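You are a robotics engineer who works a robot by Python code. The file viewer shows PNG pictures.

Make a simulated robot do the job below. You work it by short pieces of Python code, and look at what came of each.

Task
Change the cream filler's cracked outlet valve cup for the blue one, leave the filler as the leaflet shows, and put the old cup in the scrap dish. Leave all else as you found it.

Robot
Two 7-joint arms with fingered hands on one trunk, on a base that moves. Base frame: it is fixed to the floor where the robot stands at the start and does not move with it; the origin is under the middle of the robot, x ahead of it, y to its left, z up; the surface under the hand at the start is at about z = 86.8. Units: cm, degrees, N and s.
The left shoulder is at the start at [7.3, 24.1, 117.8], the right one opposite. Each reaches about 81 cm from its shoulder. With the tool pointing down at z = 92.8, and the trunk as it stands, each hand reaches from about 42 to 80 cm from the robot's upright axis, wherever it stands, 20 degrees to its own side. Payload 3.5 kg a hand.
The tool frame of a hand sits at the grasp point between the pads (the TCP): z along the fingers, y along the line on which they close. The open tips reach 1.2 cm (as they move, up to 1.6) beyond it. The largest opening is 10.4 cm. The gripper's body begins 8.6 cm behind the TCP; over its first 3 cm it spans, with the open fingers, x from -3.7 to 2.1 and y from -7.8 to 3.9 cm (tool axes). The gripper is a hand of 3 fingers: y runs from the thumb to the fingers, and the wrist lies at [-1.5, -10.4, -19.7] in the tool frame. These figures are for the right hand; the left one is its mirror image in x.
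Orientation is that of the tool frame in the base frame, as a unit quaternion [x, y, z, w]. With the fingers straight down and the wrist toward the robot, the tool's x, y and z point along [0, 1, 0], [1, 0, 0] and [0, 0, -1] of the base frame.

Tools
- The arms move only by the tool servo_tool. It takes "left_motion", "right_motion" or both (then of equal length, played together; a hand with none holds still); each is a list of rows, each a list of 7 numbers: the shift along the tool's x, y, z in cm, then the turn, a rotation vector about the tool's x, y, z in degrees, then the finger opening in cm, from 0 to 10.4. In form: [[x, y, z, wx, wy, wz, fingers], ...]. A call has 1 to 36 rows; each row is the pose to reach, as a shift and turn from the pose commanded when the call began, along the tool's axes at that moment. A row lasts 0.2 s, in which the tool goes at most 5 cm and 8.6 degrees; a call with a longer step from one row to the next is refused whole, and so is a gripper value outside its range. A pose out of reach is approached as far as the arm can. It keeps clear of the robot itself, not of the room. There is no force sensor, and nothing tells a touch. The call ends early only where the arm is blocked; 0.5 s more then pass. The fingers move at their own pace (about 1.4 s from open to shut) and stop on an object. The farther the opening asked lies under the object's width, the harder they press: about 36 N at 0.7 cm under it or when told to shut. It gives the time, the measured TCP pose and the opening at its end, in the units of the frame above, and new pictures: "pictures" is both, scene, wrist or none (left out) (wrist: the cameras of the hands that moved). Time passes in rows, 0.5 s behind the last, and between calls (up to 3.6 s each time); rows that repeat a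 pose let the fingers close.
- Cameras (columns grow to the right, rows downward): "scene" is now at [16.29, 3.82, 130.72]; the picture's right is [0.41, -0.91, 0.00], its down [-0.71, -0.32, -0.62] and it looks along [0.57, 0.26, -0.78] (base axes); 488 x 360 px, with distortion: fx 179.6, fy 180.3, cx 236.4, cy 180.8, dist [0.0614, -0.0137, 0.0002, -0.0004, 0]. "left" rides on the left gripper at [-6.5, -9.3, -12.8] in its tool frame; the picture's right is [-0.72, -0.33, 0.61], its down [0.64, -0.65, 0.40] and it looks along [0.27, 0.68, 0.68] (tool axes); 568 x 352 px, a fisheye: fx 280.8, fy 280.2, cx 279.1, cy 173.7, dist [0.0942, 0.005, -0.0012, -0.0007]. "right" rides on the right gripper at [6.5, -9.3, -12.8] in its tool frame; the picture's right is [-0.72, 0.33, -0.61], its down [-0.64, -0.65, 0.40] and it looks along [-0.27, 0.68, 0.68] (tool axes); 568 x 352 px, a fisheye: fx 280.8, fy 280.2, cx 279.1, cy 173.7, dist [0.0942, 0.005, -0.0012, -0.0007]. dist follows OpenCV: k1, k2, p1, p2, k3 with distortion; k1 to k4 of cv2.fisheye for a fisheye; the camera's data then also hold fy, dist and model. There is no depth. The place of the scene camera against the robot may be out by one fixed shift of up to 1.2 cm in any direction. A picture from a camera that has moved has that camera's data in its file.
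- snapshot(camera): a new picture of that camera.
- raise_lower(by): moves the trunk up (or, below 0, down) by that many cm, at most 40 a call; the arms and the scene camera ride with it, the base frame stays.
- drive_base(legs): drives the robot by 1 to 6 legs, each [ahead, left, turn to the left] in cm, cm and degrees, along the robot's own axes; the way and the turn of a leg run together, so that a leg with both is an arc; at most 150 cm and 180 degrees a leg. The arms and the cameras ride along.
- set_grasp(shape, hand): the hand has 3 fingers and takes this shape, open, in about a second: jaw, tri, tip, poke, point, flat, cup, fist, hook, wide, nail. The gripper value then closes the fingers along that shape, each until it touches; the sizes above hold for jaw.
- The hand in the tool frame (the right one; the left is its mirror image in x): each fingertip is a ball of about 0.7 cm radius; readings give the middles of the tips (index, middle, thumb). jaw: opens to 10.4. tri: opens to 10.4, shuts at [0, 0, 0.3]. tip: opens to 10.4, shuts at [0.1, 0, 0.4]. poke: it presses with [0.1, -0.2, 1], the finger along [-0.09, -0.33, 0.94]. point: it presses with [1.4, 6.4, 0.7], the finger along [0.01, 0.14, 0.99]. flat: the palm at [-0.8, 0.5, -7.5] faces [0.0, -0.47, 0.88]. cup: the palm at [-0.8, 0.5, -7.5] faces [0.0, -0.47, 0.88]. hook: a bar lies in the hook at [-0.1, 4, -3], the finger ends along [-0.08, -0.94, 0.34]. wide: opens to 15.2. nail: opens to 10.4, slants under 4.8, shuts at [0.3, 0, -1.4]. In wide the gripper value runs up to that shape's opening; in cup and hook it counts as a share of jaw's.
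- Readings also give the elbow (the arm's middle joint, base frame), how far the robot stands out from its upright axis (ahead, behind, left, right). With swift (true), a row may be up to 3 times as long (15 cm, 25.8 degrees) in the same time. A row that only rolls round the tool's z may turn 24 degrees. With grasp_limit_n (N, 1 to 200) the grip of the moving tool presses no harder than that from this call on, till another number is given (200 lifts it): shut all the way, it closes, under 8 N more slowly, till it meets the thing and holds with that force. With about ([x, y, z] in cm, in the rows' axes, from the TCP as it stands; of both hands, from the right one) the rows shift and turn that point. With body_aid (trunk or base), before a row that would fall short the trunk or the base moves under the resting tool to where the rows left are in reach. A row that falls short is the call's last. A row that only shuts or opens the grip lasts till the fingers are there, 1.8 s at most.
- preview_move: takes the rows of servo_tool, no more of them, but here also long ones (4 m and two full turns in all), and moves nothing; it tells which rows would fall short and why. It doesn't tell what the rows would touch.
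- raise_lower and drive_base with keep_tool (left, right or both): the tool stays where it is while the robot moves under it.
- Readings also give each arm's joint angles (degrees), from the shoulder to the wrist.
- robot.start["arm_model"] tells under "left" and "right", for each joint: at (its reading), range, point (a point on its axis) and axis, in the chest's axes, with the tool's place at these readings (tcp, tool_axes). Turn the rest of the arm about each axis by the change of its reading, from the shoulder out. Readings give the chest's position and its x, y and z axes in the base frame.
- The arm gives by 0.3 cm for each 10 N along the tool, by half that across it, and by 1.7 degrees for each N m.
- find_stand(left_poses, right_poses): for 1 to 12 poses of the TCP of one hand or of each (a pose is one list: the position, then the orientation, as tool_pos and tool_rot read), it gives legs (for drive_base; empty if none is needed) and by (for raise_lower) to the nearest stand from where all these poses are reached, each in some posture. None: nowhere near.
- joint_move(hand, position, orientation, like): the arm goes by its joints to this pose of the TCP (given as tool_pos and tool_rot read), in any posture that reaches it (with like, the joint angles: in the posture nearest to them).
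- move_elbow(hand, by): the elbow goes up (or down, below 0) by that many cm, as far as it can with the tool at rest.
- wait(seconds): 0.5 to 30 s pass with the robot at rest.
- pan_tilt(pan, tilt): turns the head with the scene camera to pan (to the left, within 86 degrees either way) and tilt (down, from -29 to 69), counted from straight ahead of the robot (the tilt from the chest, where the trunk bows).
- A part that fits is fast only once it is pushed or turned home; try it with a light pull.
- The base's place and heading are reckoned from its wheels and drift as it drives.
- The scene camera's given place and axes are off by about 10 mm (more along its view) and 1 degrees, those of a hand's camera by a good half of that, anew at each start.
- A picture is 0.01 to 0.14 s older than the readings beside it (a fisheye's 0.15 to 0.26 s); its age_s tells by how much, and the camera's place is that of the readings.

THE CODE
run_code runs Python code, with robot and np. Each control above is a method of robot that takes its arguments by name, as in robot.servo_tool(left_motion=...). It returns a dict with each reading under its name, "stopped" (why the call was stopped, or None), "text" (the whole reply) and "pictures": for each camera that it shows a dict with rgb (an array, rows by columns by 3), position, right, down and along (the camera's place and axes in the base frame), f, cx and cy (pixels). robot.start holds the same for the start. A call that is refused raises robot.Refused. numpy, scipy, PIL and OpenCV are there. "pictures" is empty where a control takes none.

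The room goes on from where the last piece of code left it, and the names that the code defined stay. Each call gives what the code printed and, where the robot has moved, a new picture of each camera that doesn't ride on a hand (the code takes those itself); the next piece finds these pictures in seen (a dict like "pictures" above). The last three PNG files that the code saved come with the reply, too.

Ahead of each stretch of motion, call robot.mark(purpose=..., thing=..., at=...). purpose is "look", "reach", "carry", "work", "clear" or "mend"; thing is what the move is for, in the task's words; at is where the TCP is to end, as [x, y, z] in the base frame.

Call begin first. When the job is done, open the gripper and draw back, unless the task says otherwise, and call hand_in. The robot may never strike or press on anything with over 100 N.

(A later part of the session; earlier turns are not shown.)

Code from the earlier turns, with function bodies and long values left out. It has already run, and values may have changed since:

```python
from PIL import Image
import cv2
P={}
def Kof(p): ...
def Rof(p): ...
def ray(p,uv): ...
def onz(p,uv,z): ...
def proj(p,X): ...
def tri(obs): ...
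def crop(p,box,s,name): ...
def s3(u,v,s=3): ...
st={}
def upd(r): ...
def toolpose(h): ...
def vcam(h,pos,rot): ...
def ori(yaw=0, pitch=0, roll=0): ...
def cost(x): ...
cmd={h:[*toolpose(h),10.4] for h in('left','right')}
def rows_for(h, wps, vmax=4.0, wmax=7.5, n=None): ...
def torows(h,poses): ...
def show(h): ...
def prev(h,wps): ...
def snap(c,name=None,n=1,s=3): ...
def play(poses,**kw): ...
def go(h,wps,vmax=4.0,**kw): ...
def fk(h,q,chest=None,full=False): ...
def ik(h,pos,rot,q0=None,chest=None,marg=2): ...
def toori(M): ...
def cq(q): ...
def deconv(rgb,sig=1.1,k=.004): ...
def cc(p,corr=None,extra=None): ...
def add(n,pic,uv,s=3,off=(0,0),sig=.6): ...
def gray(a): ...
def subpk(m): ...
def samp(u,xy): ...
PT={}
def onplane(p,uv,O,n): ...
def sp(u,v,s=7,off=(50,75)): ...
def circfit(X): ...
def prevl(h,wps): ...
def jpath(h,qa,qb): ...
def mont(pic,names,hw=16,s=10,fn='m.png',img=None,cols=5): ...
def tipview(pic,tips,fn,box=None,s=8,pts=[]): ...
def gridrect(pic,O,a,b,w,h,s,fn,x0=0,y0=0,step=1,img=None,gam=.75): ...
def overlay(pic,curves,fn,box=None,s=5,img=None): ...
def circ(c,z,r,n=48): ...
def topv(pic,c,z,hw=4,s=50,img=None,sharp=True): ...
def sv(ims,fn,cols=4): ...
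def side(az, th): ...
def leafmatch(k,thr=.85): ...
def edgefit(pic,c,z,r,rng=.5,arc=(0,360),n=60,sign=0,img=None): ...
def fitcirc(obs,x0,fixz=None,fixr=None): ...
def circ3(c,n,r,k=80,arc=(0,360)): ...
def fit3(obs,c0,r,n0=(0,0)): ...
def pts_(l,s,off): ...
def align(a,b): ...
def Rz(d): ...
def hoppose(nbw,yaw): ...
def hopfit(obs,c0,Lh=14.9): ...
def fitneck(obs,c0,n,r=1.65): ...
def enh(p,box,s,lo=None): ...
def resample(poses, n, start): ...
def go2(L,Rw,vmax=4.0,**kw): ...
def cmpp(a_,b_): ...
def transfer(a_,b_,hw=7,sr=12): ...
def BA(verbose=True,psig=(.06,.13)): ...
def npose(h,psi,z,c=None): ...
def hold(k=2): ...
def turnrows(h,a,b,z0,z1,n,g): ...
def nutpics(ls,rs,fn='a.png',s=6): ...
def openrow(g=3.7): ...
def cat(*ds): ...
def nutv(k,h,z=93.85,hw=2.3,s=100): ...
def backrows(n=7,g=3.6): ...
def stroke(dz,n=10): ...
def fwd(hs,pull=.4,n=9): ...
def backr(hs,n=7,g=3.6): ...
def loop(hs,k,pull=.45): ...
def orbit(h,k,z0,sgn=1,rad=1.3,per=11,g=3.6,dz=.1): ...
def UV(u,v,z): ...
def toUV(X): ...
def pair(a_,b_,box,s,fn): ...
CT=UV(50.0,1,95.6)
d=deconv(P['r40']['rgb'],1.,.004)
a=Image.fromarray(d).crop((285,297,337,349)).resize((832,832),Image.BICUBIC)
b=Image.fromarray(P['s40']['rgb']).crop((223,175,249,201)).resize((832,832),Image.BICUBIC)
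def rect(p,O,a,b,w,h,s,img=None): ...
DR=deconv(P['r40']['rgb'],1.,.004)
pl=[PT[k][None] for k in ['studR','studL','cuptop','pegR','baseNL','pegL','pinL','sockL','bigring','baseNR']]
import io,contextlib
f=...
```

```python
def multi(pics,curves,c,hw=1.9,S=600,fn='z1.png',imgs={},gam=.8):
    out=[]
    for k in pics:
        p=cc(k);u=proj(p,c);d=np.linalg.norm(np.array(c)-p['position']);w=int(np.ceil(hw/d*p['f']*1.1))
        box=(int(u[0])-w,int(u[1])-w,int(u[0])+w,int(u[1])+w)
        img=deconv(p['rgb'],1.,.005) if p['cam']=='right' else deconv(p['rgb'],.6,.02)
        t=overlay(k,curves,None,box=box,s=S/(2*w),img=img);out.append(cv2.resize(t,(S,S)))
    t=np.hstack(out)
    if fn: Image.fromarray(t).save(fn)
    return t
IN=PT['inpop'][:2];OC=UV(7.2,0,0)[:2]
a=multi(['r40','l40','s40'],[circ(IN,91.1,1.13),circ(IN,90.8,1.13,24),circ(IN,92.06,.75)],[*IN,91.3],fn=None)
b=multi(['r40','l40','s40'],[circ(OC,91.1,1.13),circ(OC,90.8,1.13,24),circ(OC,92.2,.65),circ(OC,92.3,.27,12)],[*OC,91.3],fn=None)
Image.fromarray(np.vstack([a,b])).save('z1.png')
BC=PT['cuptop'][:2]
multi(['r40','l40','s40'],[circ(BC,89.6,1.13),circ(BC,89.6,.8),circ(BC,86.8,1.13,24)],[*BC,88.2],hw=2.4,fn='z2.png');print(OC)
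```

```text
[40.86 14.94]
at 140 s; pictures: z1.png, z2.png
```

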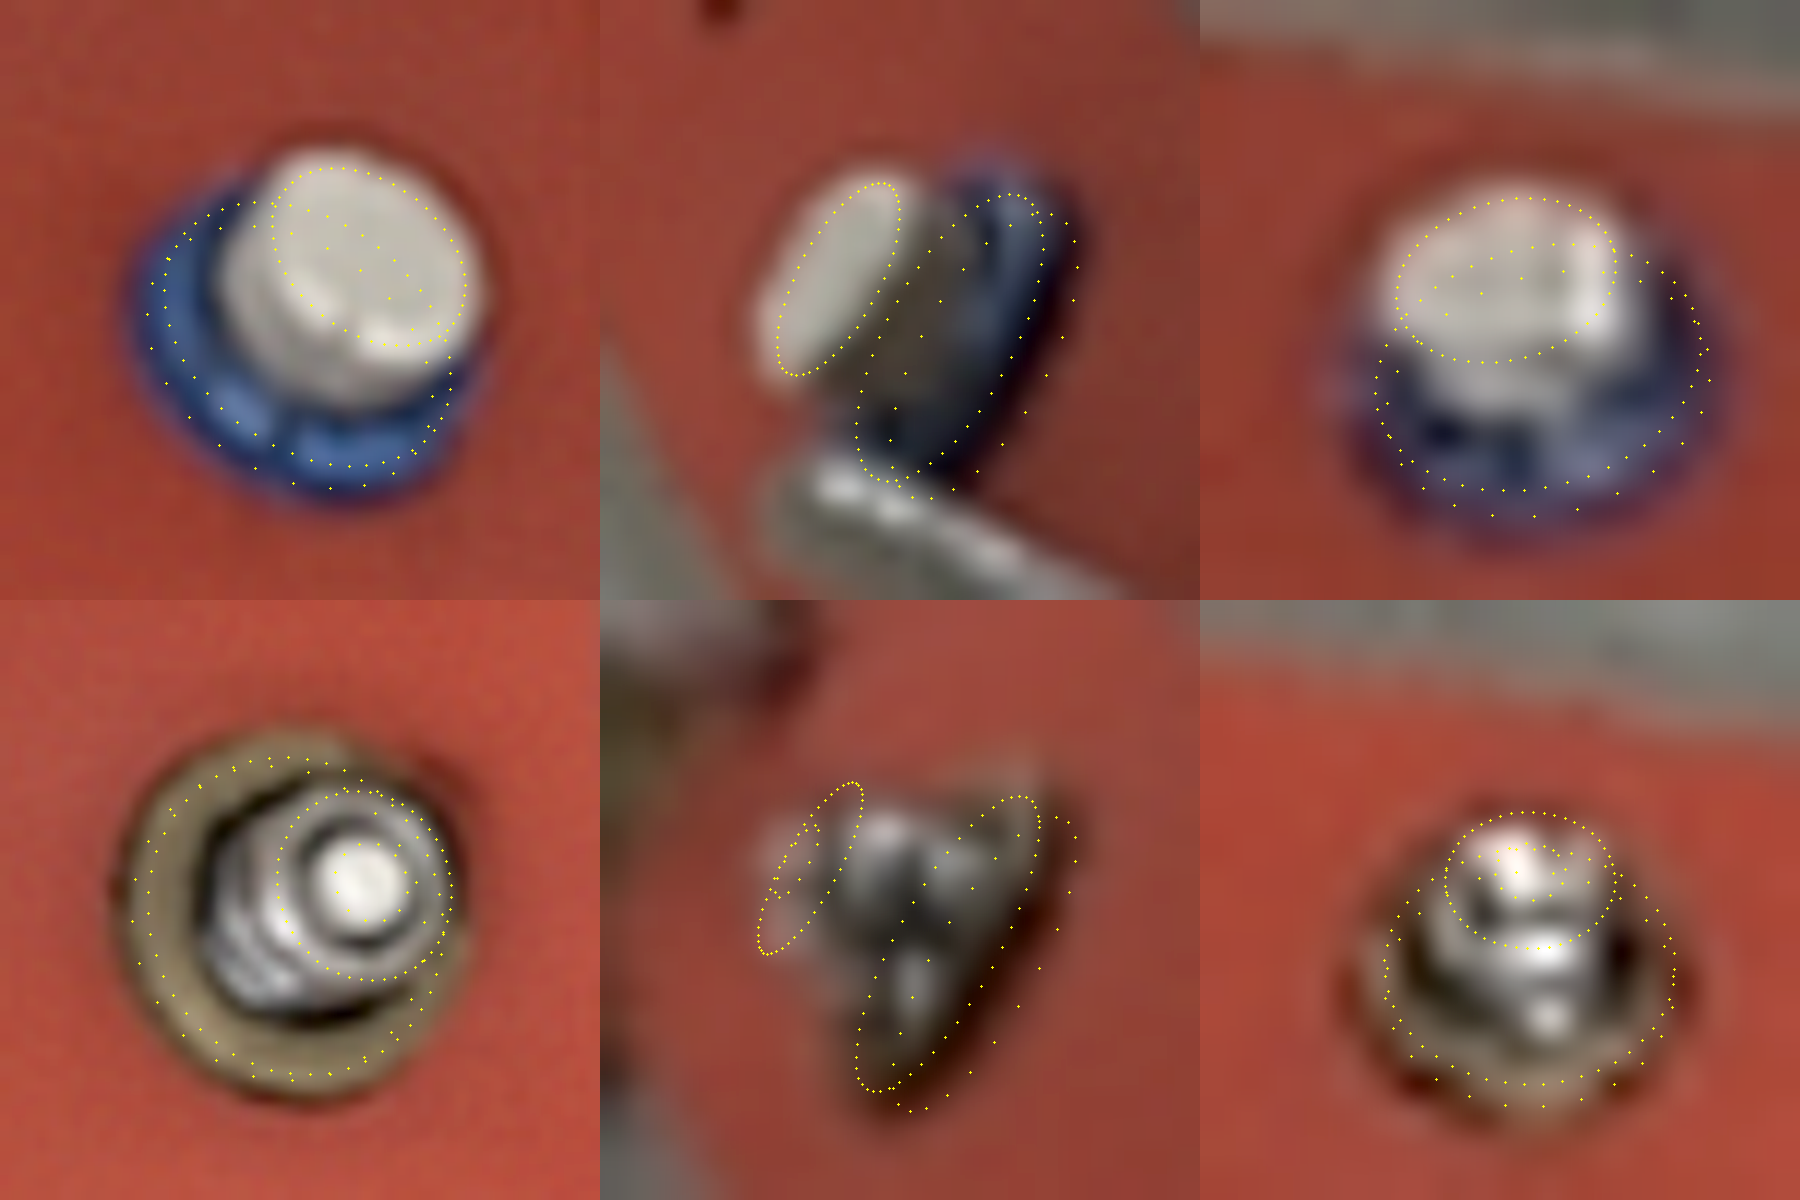

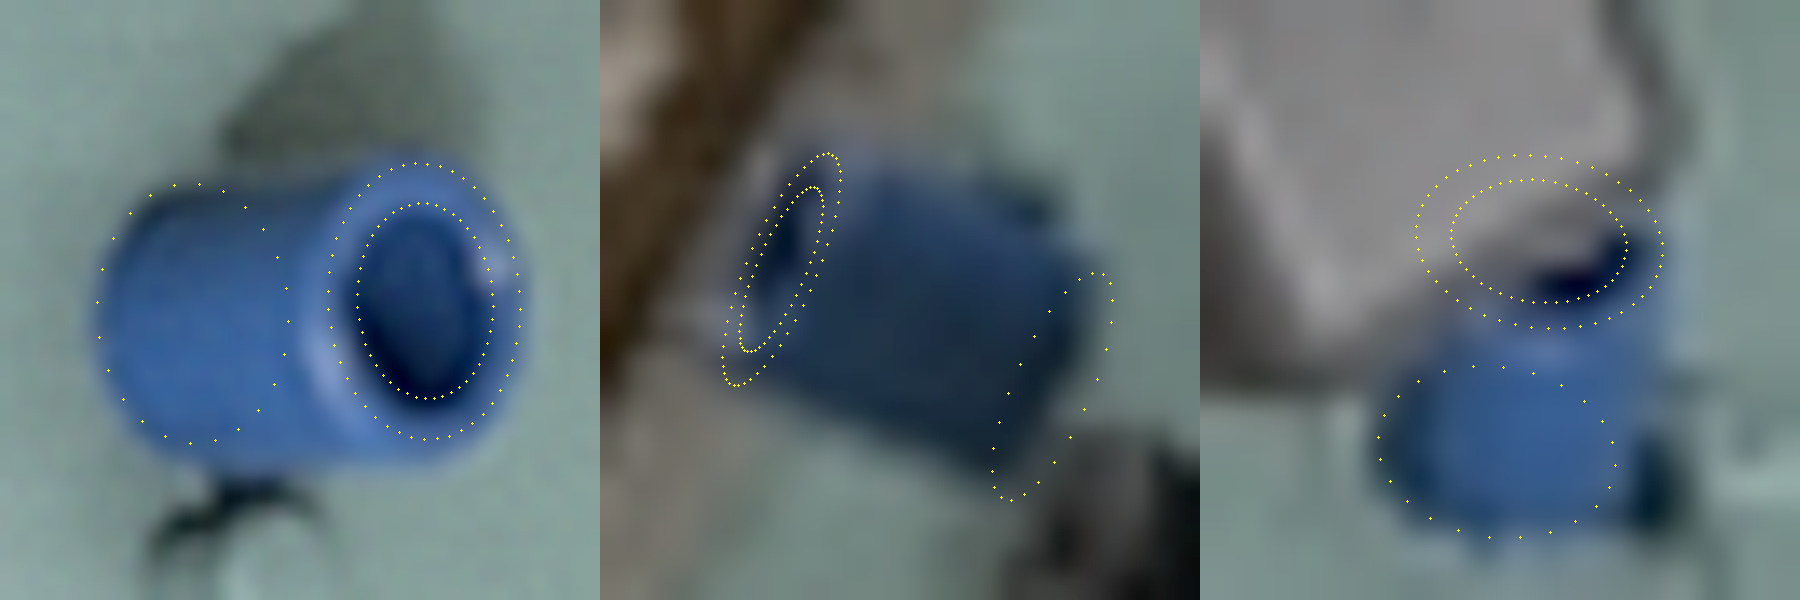

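```python
TL=PT['leafTL'];TR=PT['leafTR'];BL=PT['leafBLc']
la=(TR-TL)/np.linalg.norm(TR-TL);lb=(BL-TL);lb-=la*(lb@la);lb/=np.linalg.norm(lb)
c=TL+la*16+lb*6.5;res=[]
for k,p in P.items():
    if 'cam' not in p or p['cam']=='scene': continue
    try:q=cc(k)
    except: continue
    u=proj(q,[c,c+la,c+lb])
    if (c-q['position'])@q['along']>0 and 0<u[0,0]<568 and 0<u[0,1]<352: res.append((abs(np.cross(u[1]-u[0],u[2]-u[0]))**.5,k))
res.sort(reverse=True);print([(round(a,1),k) for a,k in res[:40]])
ks=[k for a,k in res if k.startswith('l')][:10]
ims=[rect(cc(k),TL+lb*3,la,lb,42,7,40)[0] for k in ks]
for im,k in zip(ims,ks): cv2.putText(im,k,(5,25),0,.8,(255,0,0),2)
Image.fromarray(np.vstack(ims[:5])).save('z1.png');Image.fromarray(np.vstack(ims[5:])).save('z2.png')
```

```text
[(np.float64(11.2), 'r2'), (np.float64(10.2), 'l7'), (np.float64(9.6), 'l8'), (np.float64(9.6), 'l10'), (np.float64(9.5), 'l9'), (np.float64(9.4), 'l11'), (np.float64(9.4), 'l12'), (np.float64(8.1), 'r33'), (np.float64(8.1), 'r1'), (np.float64(7.4), 'l14'), (np.float64(5.7), 'r40'), (np.float64(5.7), 'l33'), (np.float64(5.7), 'l32'), (np.float64(5.6), 'rc2'), (np.float64(5.6), 'r_a'), (np.float64(5.6), 'rc1'), (np.float64(5.6), 'rc0'), (np.float64(5.6), 'r34'), (np.float64(5.5), 'rn483'), (np.float64(5.5), 'rn401'), (np.float64(5.5), 'r19'), (np.float64(5.5), 'rn565'), (np.float64(5.5), 'r25'), (np.float64(5.4), 'r16'), (np.float64(5.4), 'r15'), (np.float64(5.3), 'r31'), (np.float64(5.2), 'r6'), (np.float64(5.2), 'r7'), (np.float64(5.2), 'r5'), (np.float64(5.2), 'r4'), (np.float64(5.1), 'r3'), (np.float64(5.0), 'lc0'), (np.float64(5.0), 'l34'), (np.float64(5.0), 'lc1'), (np.float64(4.9), 'lc2'), (np.float64(4.9), 'l_a'), (np.float64(4.3), 'l16'), (np.float64(4.3), 'l15'), (np.float64(4.3), 'l6'), (np.float64(4.1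), 'l2')]
at 140 s; pictures: z1.png, z2.png
```

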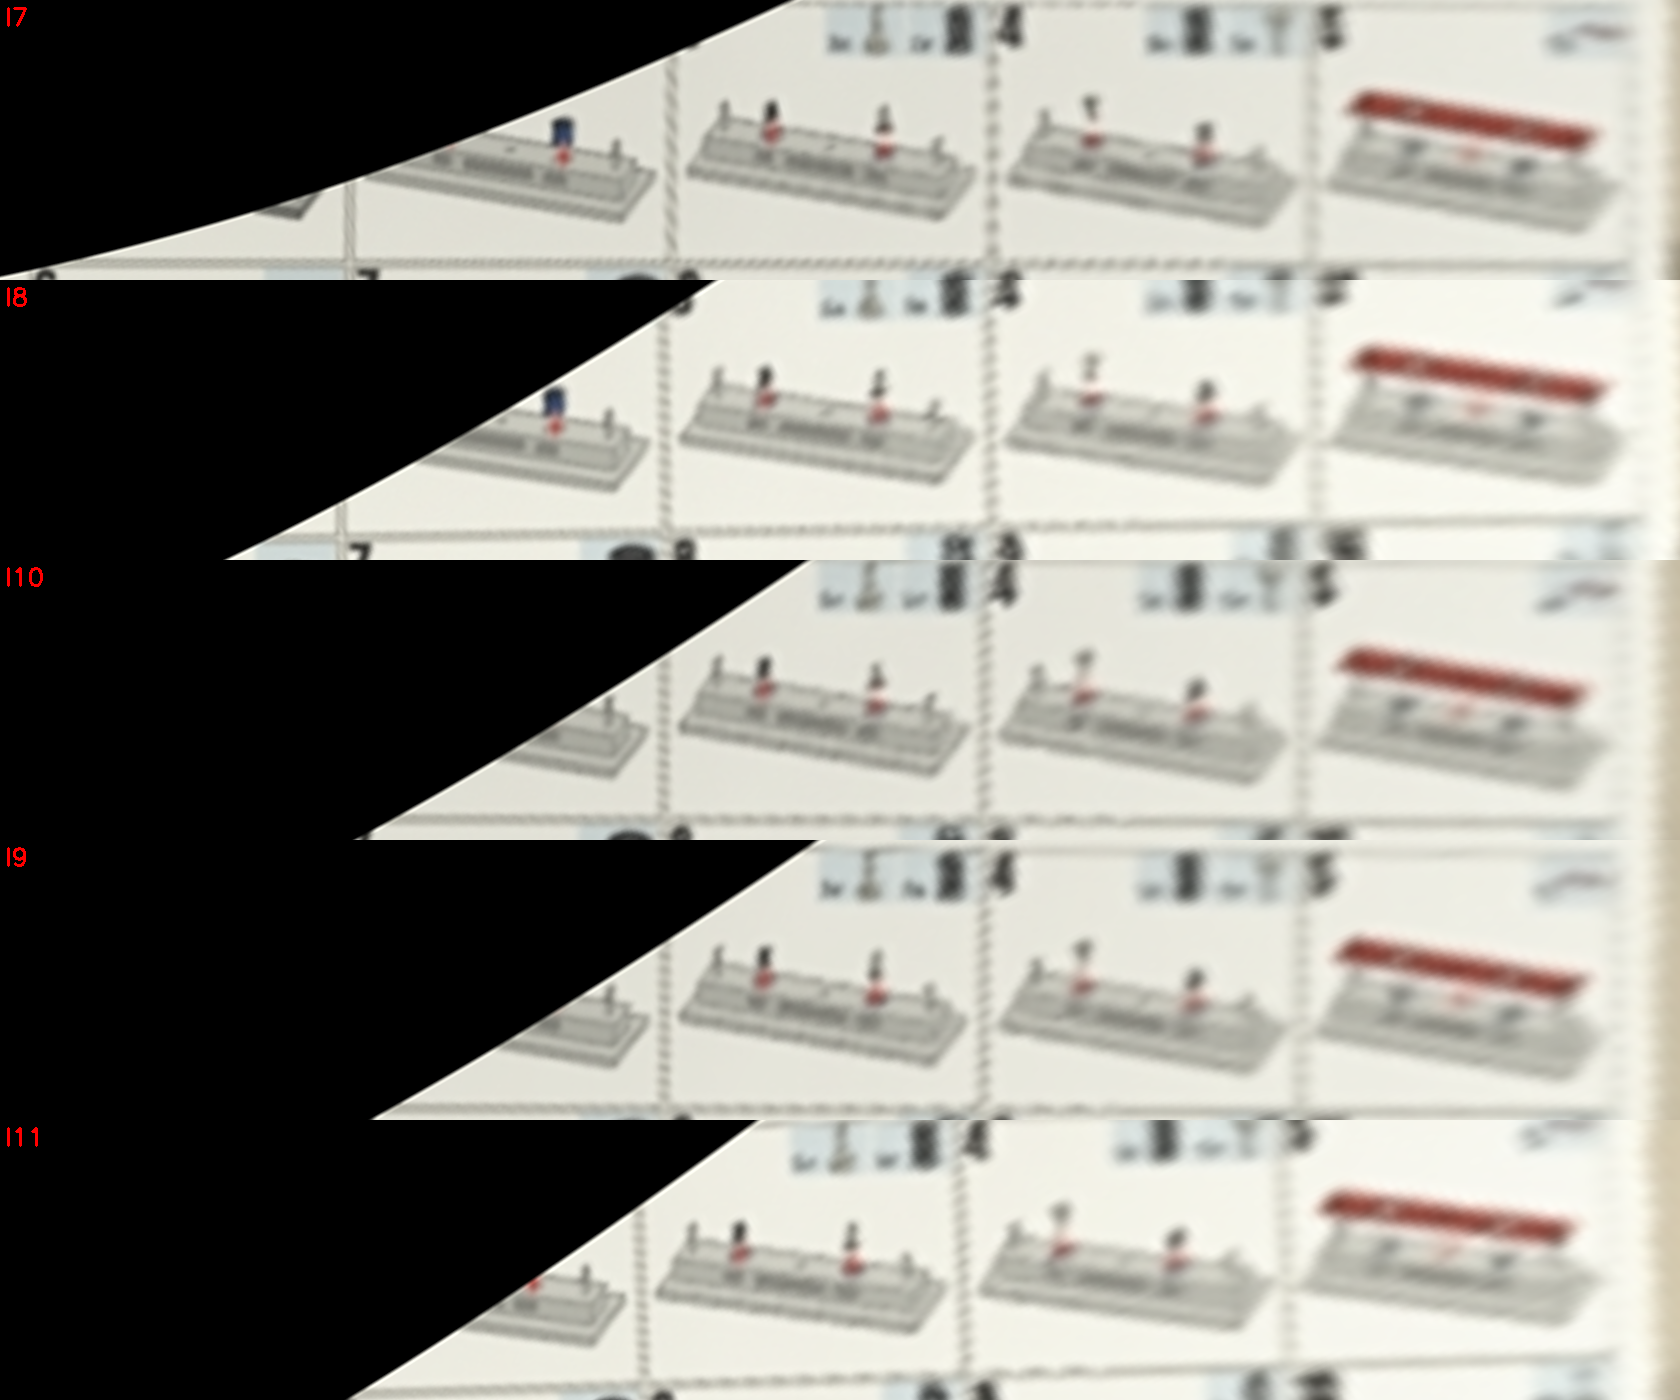

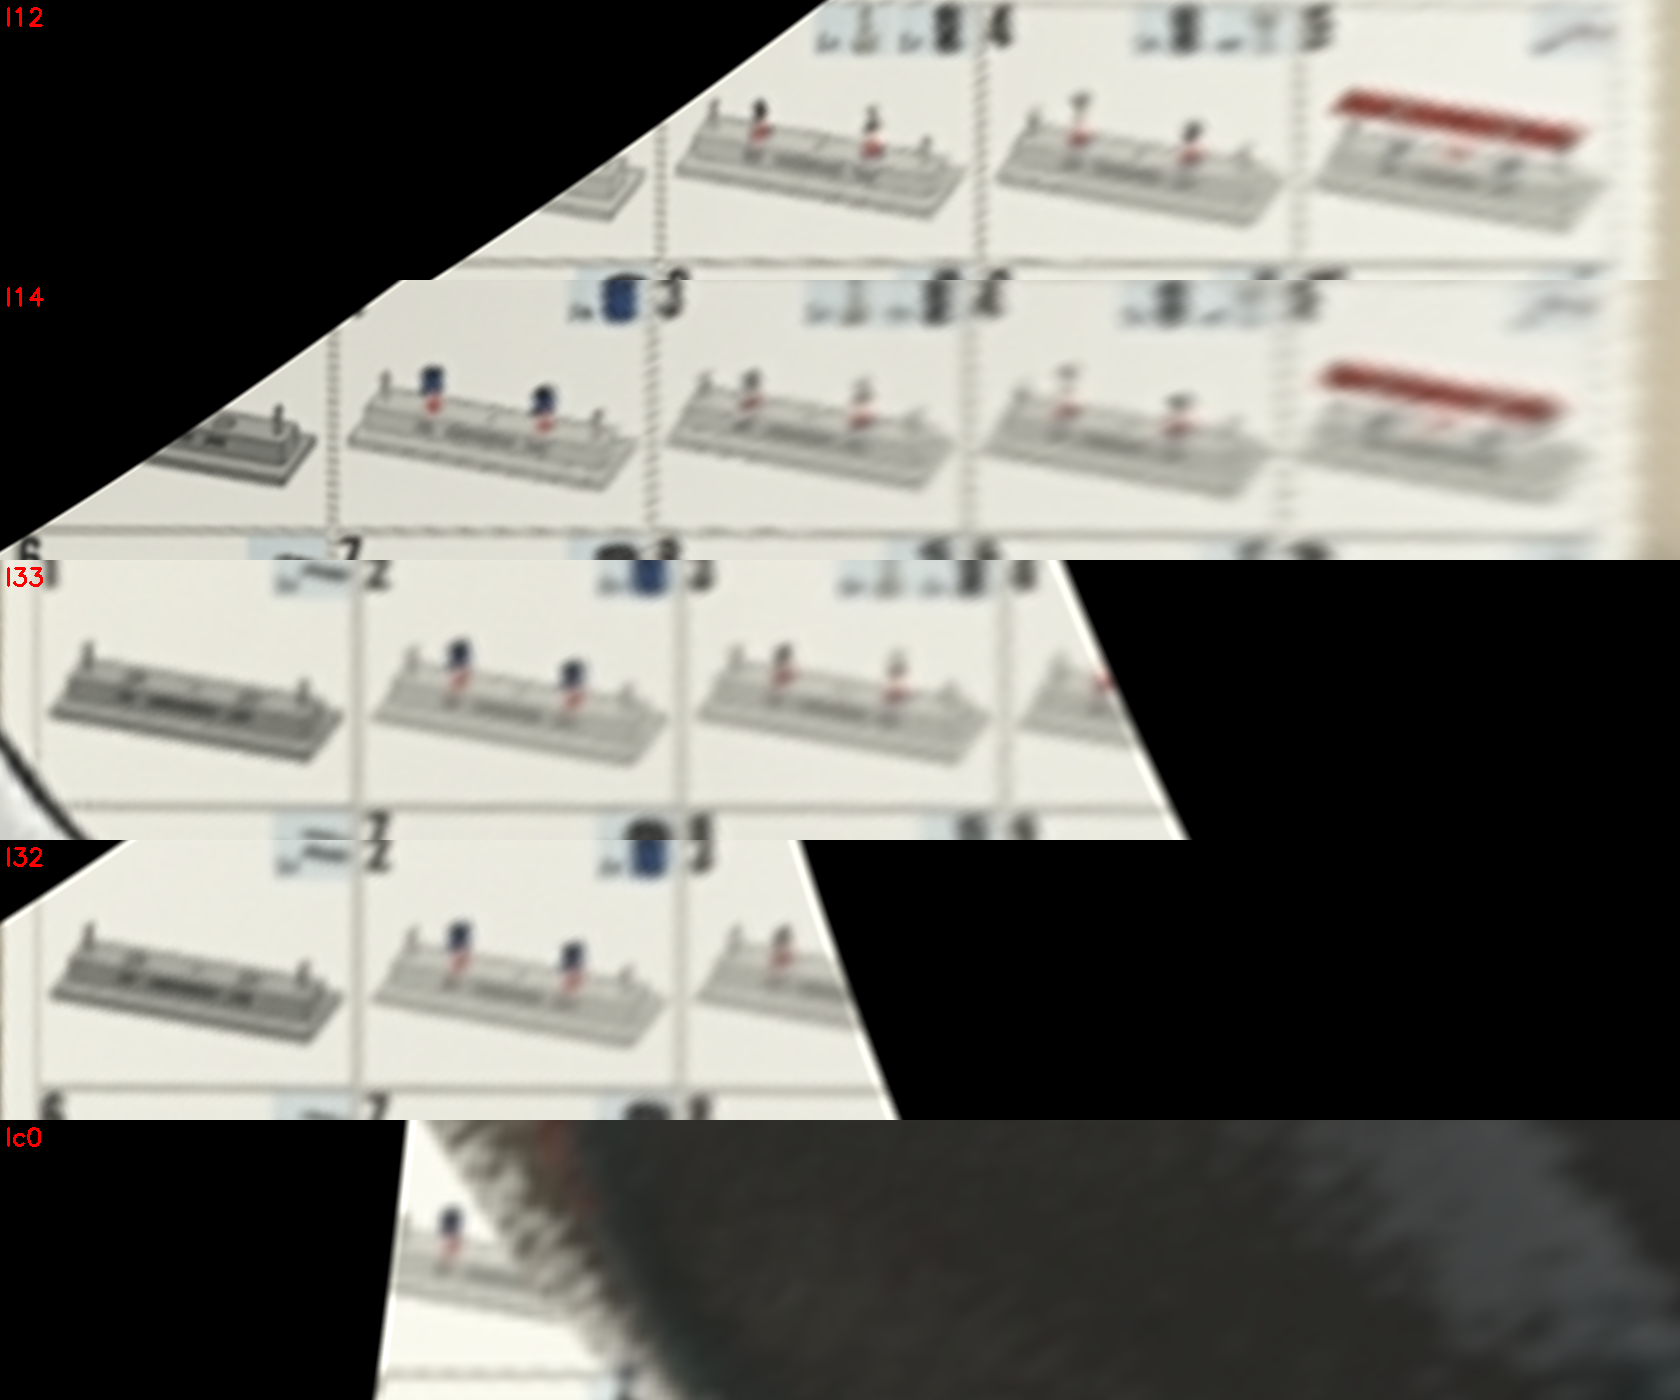

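```python
OC=np.array([40.85,14.93])
Lr=rows_for('left',[(CT+[0,0,0.3],None,None,.45),(CT+[0,0,-0.25],None,None,.2)]+hold(1))
Rr=rows_for('right',[([OC[0],OC[1],99.0],ori(30),3.0,2)])
print(len(Lr),len(Rr));print(robot.preview_move(right_motion=torows('right',Rr+[(np.array([OC[0],OC[1],91.]),ori(30),3.)]))['text'])
robot.mark(purpose='carry',thing='cover with pump and nozzle',at=list(map(float,CT+[0,0,-.25])))
r=play({'left':Lr,'right':Rr})
snap('left','l41',n=3,s=0);snap('right','r41',n=8,s=2.5);snap('scene','s41',n=4,s=0)
def pairs(ks,box,s,fn,vert=False):
    ims=[np.array(Image.fromarray(P[k]['rgb']).crop(box).resize((int((box[2]-box[0])*s),int((box[3]-box[1])*s)),Image.BICUBIC)) for k in ks]
    Image.fromarray((np.vstack if vert else np.hstack)(ims)).save(fn)
pairs(['lc0','l40','l41'],(240,90,480,352),2.7,'z1.png')
```

```text
6 6
every row is in reach
right fingertips at the last pose, as now bent (base frame): [[42.5, 16.6, 90.6], [43.3, 15.1, 90.6], [38.9, 13.8, 90.7]]
left pos [32.4  56.83 95.39] err [ 0.16 -0.05  0.04] rerr [-0.09 -0.03 -0.03] open 3.59 J [84.1, 105.2, -83.9, 84.6, 133.8, -79.2, -108.5]
right pos [40.8  14.84 98.92] err [-0.05 -0.09 -0.08] rerr [ 0.1  -0.06 -0.16] open 3.14 J [104.1, -3.7, -91.1, 102.1, 58.3, -79.4, 80.2]
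at 142 s; pictures: scene, r41.png, z1.png
```

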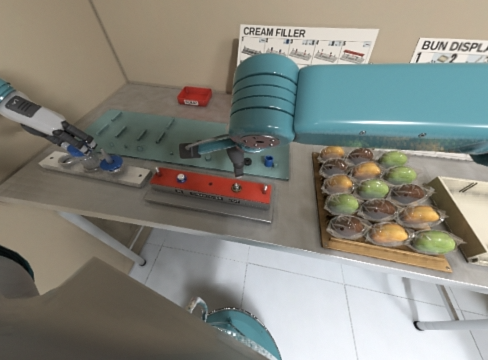

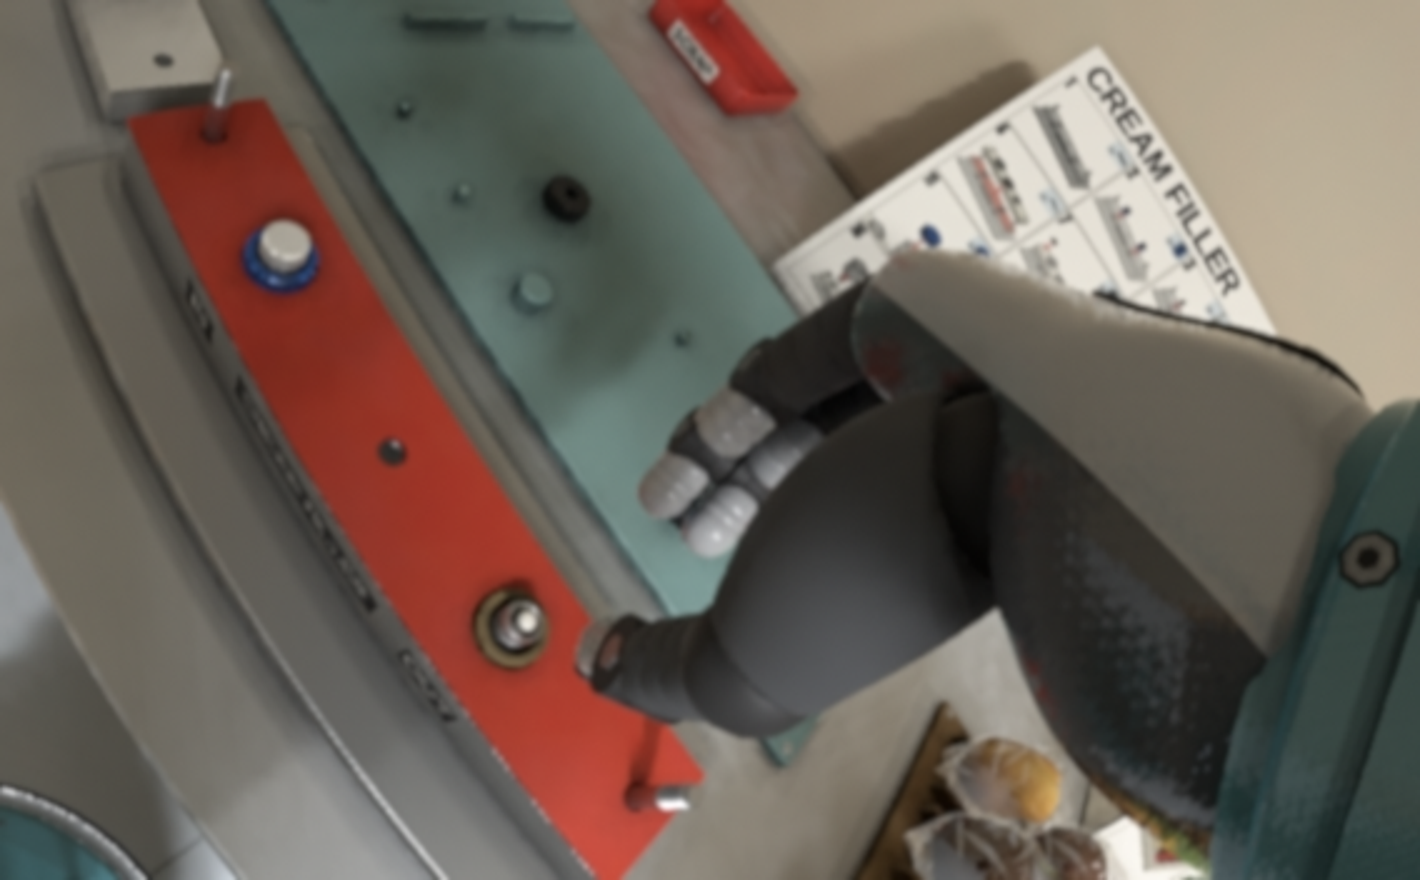

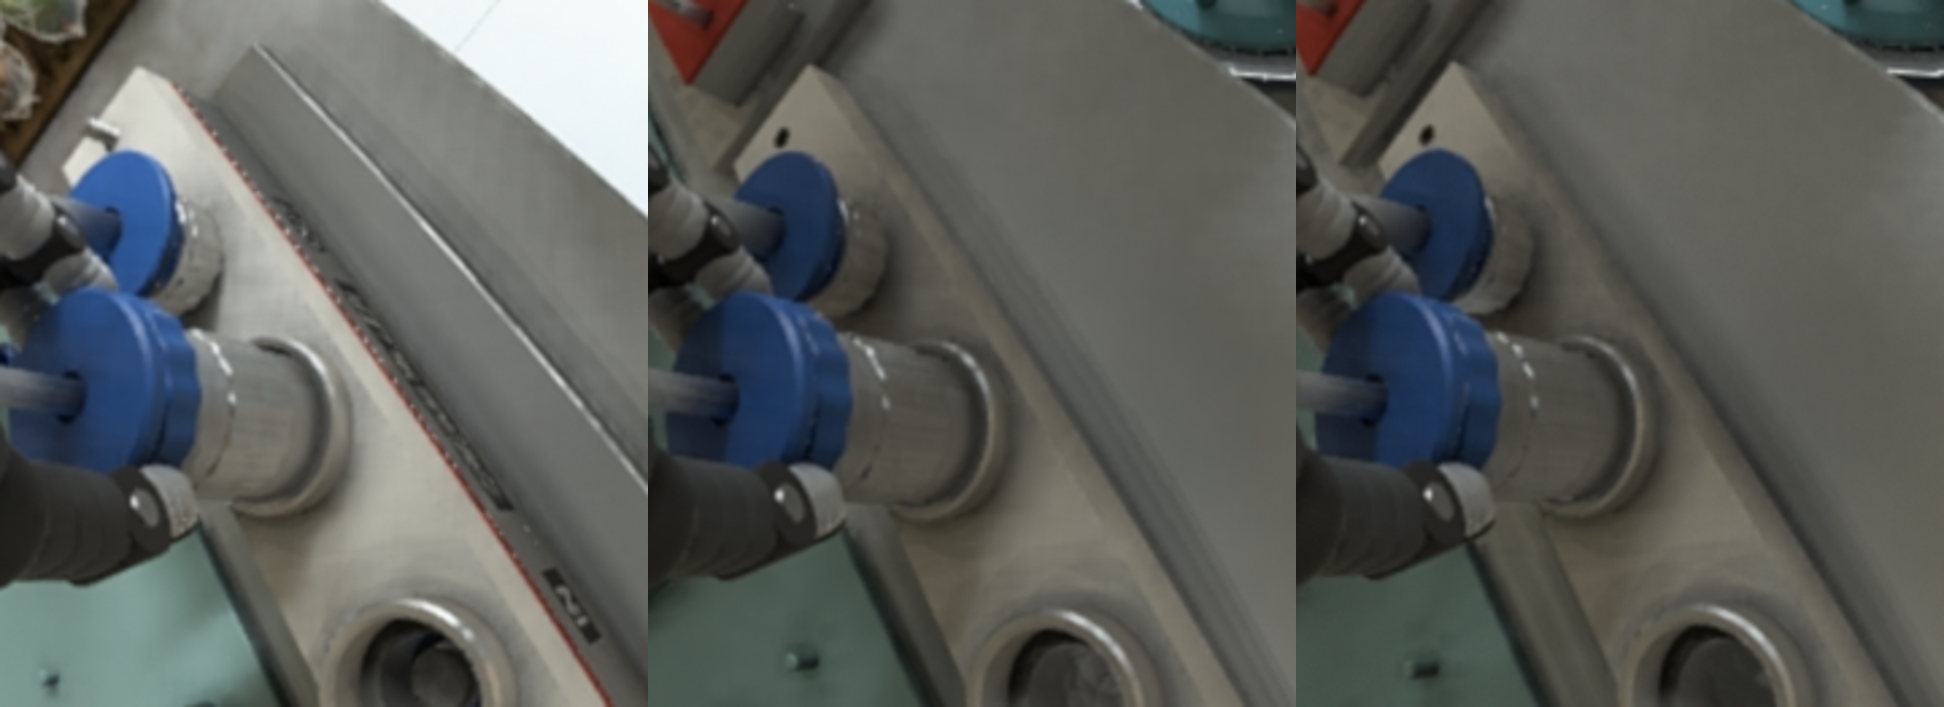

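```python
CTP=cmd['left'][0].copy()
robot.mark(purpose='clear',thing='cover with pump and nozzle',at=list(map(float,CTP+[0,0,9.5])))
r=go('left',[(CTP+[0,0,-.03],None,4.2),(None,None,7.0),(None,None,7.0),(CTP+[0,0,2],None,7.0,2),(CTP+[0,0,9.5],None,7.0,3.8)])
snap('left','l42',n=3,s=0);snap('scene','s42',n=4,s=0);snap('right','r42',n=6,s=0)
LW=UV(20.5,1.0,99.5)
w=[(UV(40,1,104.5),None,6.,4),(LW,ori(-77),5.,4)]
print(robot.preview_move(left_motion=torows('left',rows_for('left',w)))['text'])
pairs(['s41','s42'],(20,120,170,210),6,'z1.png')
pairs(['r41','r42'],(0,0,140,80),6,'z2.png')
```

```text
left pos [ 32.54  56.89 104.81] err [ 0.3   0.01 -0.04] rerr [ 0.03 -0.01 -0.02] open 6.94 J [86.4, 104.2, -67.6, 82.4, 130.1, -93.7, -97.2]
every row is in reach
left fingertips at the last pose, as now bent (base frame): [[39.3, 23.9, 99.1], [41.0, 24.3, 99.1], [38.0, 32.3, 99.2]]
at 145 s; pictures: scene, z1.png, z2.png
```

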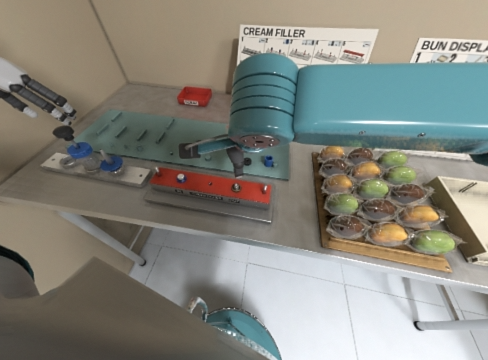

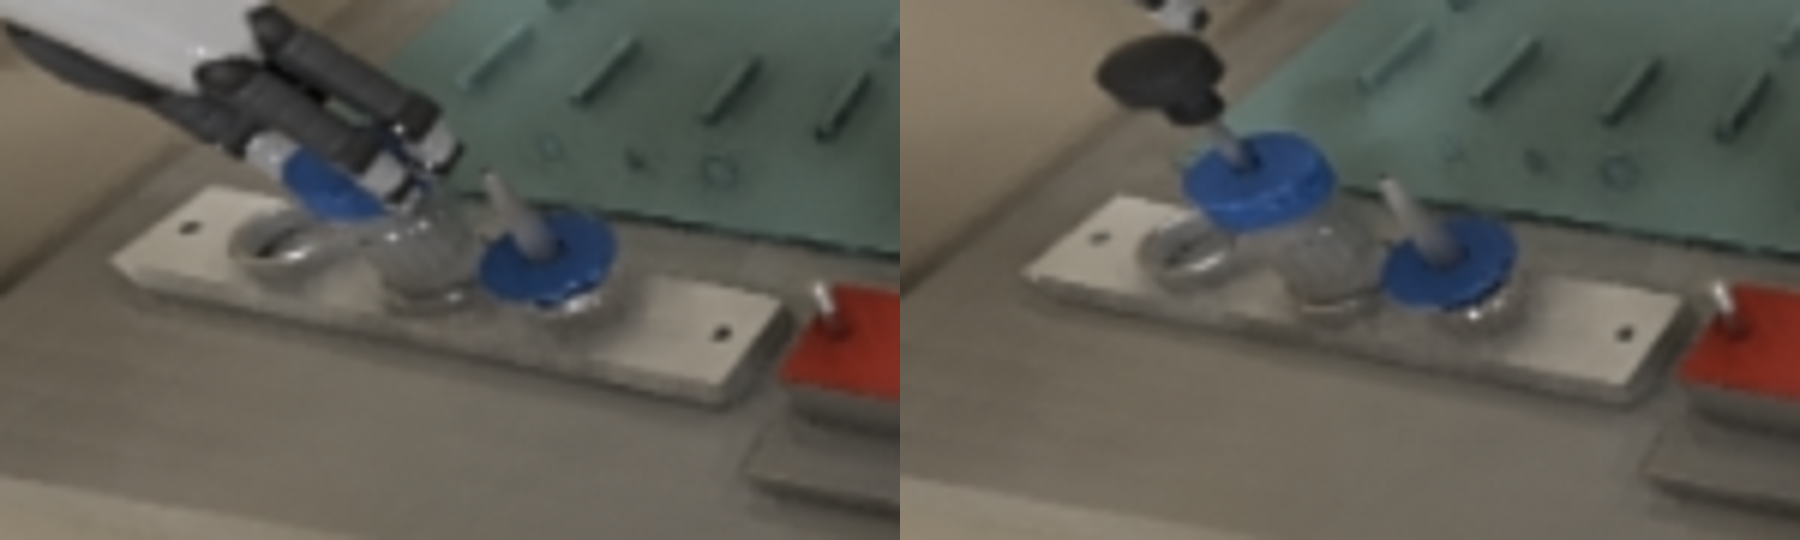

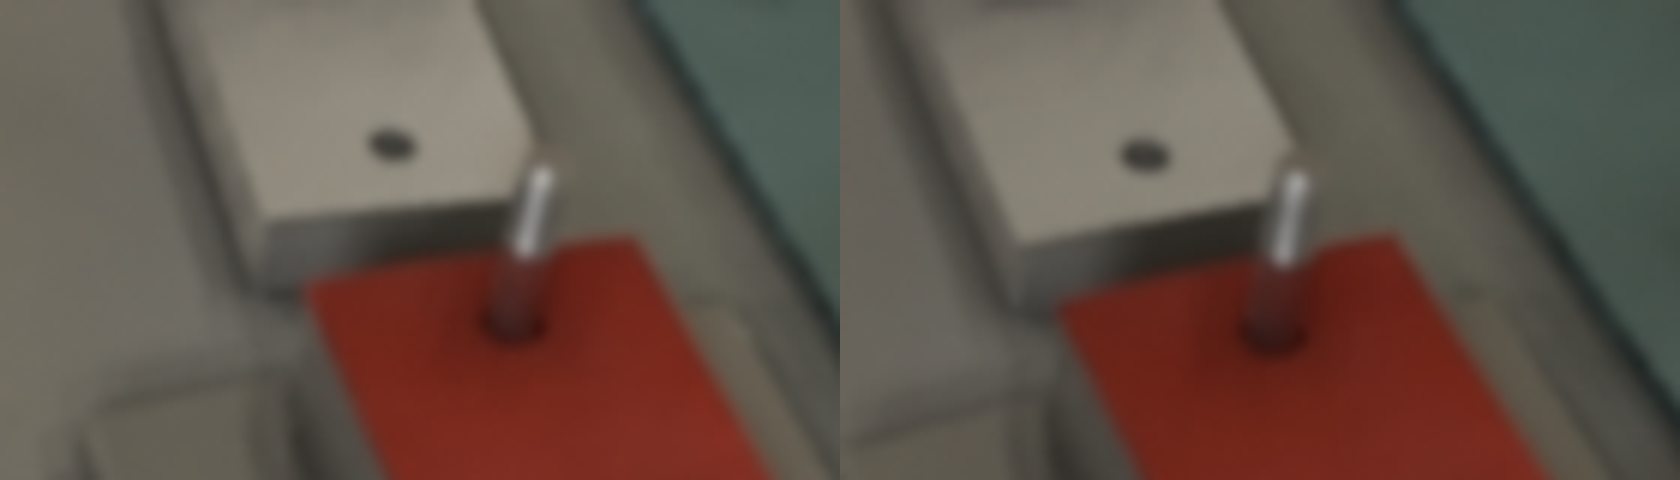

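```python
robot.mark(purpose='reach',thing='old outlet valve cup',at=list(map(float,LW)))
r=go('left',w)
robot.mark(purpose='reach',thing='outlet poppet with its spring',at=[float(OC[0]),float(OC[1]),92.0])
r=upd(robot.set_grasp(shape='nail',hand='right'));print(r['text'])
cmd['right'][2]=st['right_opening']
snap('left','l43',n=6,s=2.5);snap('right','r43',n=8,s=2.5)
```

```text
left pos [38.95 28.03 99.59] err [ 0.1  -0.1   0.09] rerr [-0.09 -0.24  0.21] open 5.07 J [82.7, 81.6, -68.4, 120.6, 114.6, -67.2, -41.9]
time_s: 148.5
left_tool_pos: [39.0, 28.06, 99.62]
left_tool_rot: [0.993, 0.115, 0.002, 0.001]
left_opening: 5.07
left_shape: jaw
left_fingertips: [[-0.57, 3.17, 0.38], [1.1, 3.28, 0.45], [-0.04, -3.39, 0.35]]
left_joint angles: [82.7, 81.7, -68.4, 120.5, 114.7, -67.1, -42.1]
left_elbow: [14.67, 53.54, 116.1]
right_tool_pos: [40.77, 14.79, 98.97]
right_tool_rot: [0.5, 0.866, 0.0, -0.001]
right_opening: 9.73
right_shape: nail
right_fingertips: [[-0.03, 5.67, 0.38], [-0.92, -0.44, -4.24], [0.04, -5.77, 0.24]]
right_joint angles: [103.9, -3.7, -91.3, 102.0, 58.1, -79.1, 80.1]
right_elbow: [37.69, -19.3, 119.74]
trunk travel left (down, up): [-27.0, 48.4]
robot x, y, heading: [0.24, -0.05, -0.1]
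stands out: [47.0, 24.0, 60.2, 29.6]
chest position: [5.49, -0.1, 117.56]
chest axes: [[0.9882, 0.0, -0.1533], [0.0, 1.0, 0.0], [0.1533, 0.0, 0.9882]]
head pan, tilt: [24.4, 51.5]
at 149 s; pictures: scene, l43.png, r43.png
```

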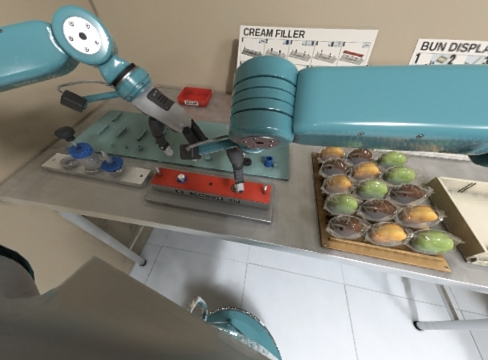

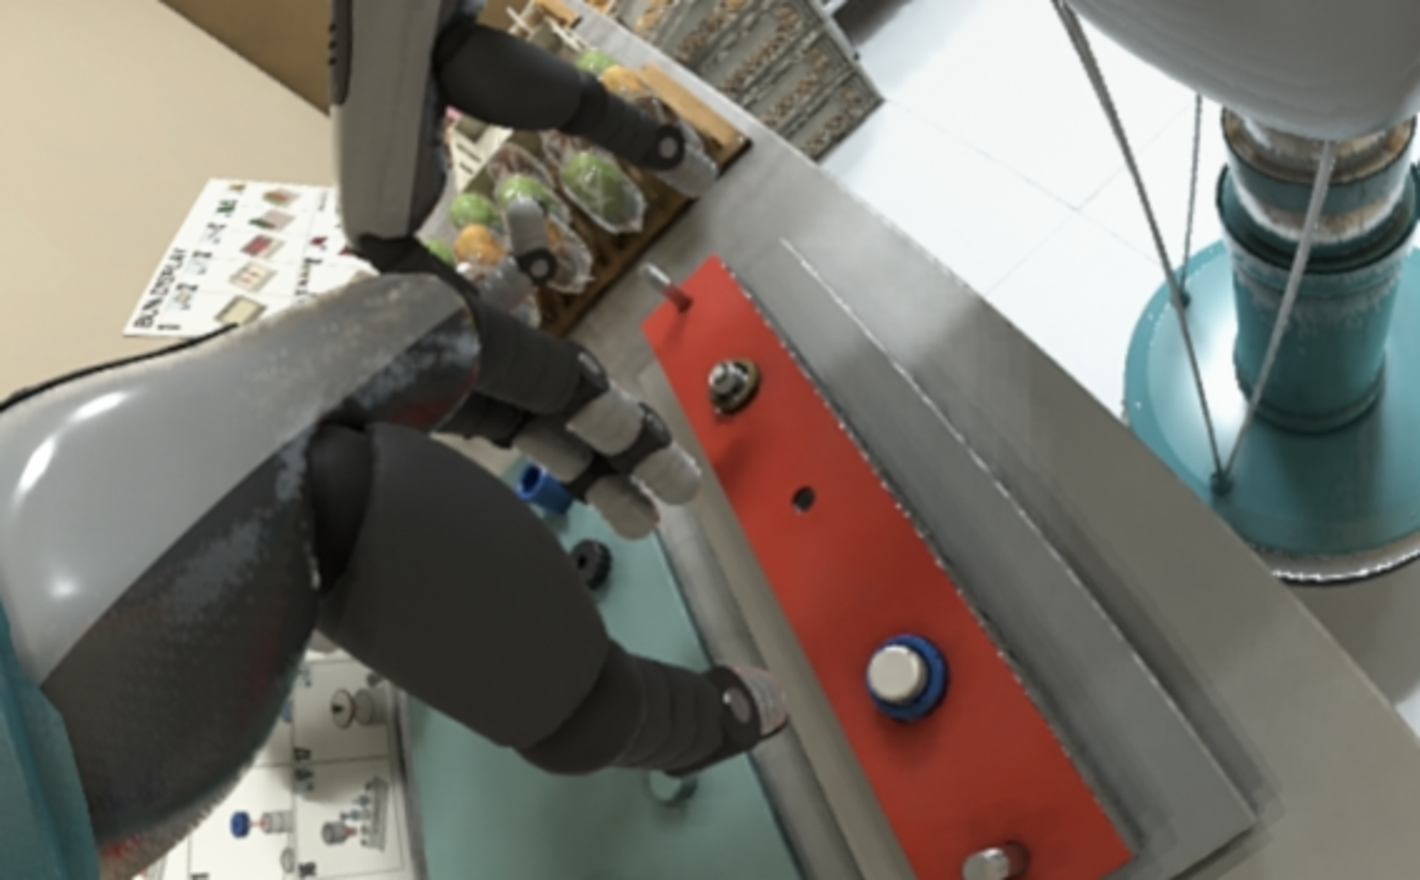

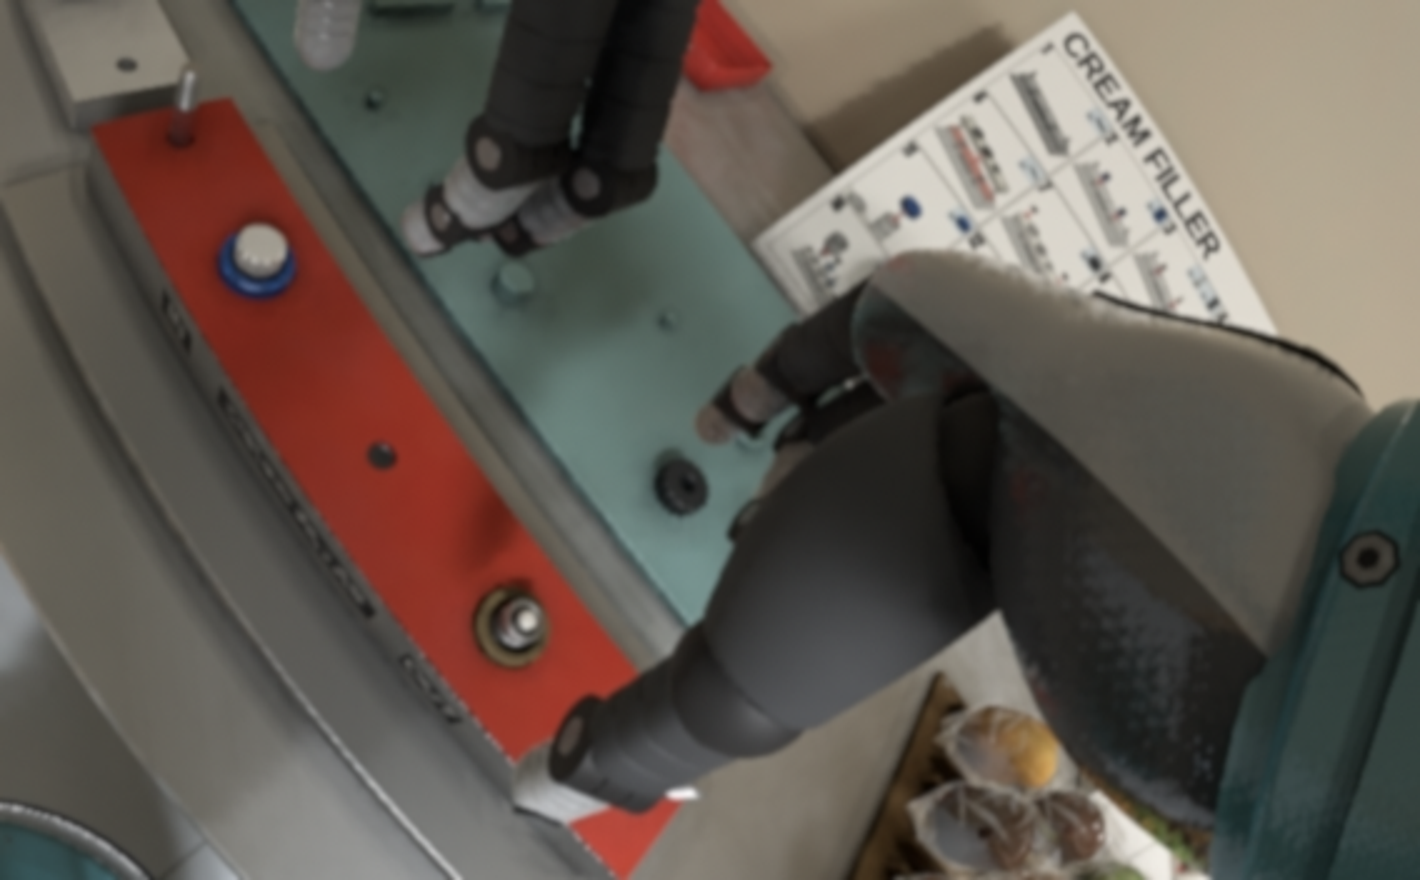

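```python
snap('left','l43',n=16,s=0);snap('right','r43',n=16,s=0)
pl=[PT[k][None] for k in ['studR','studL','cuptop','gNL','gFL','gNR','gFR','gmid','inpop','baseNL','pegL','pinL','pinR','peg3','baseNR']]
overlay('l43',pl,'z1.png',box=(200,80,520,352),s=5)
overlay('r43',pl,'z2.png',box=(0,0,320,352),s=5,img=deconv(P['r43']['rgb'],1.,.005))
multi(['r43','l43','r40'],[circ(OC,91.0,1.27),circ(OC,91.85,.67),circ(OC,92.35,.27,12)],[*OC,91.3],fn='z3.png');
```

```text
at 149 s; pictures: z1.png, z2.png, z3.png
```

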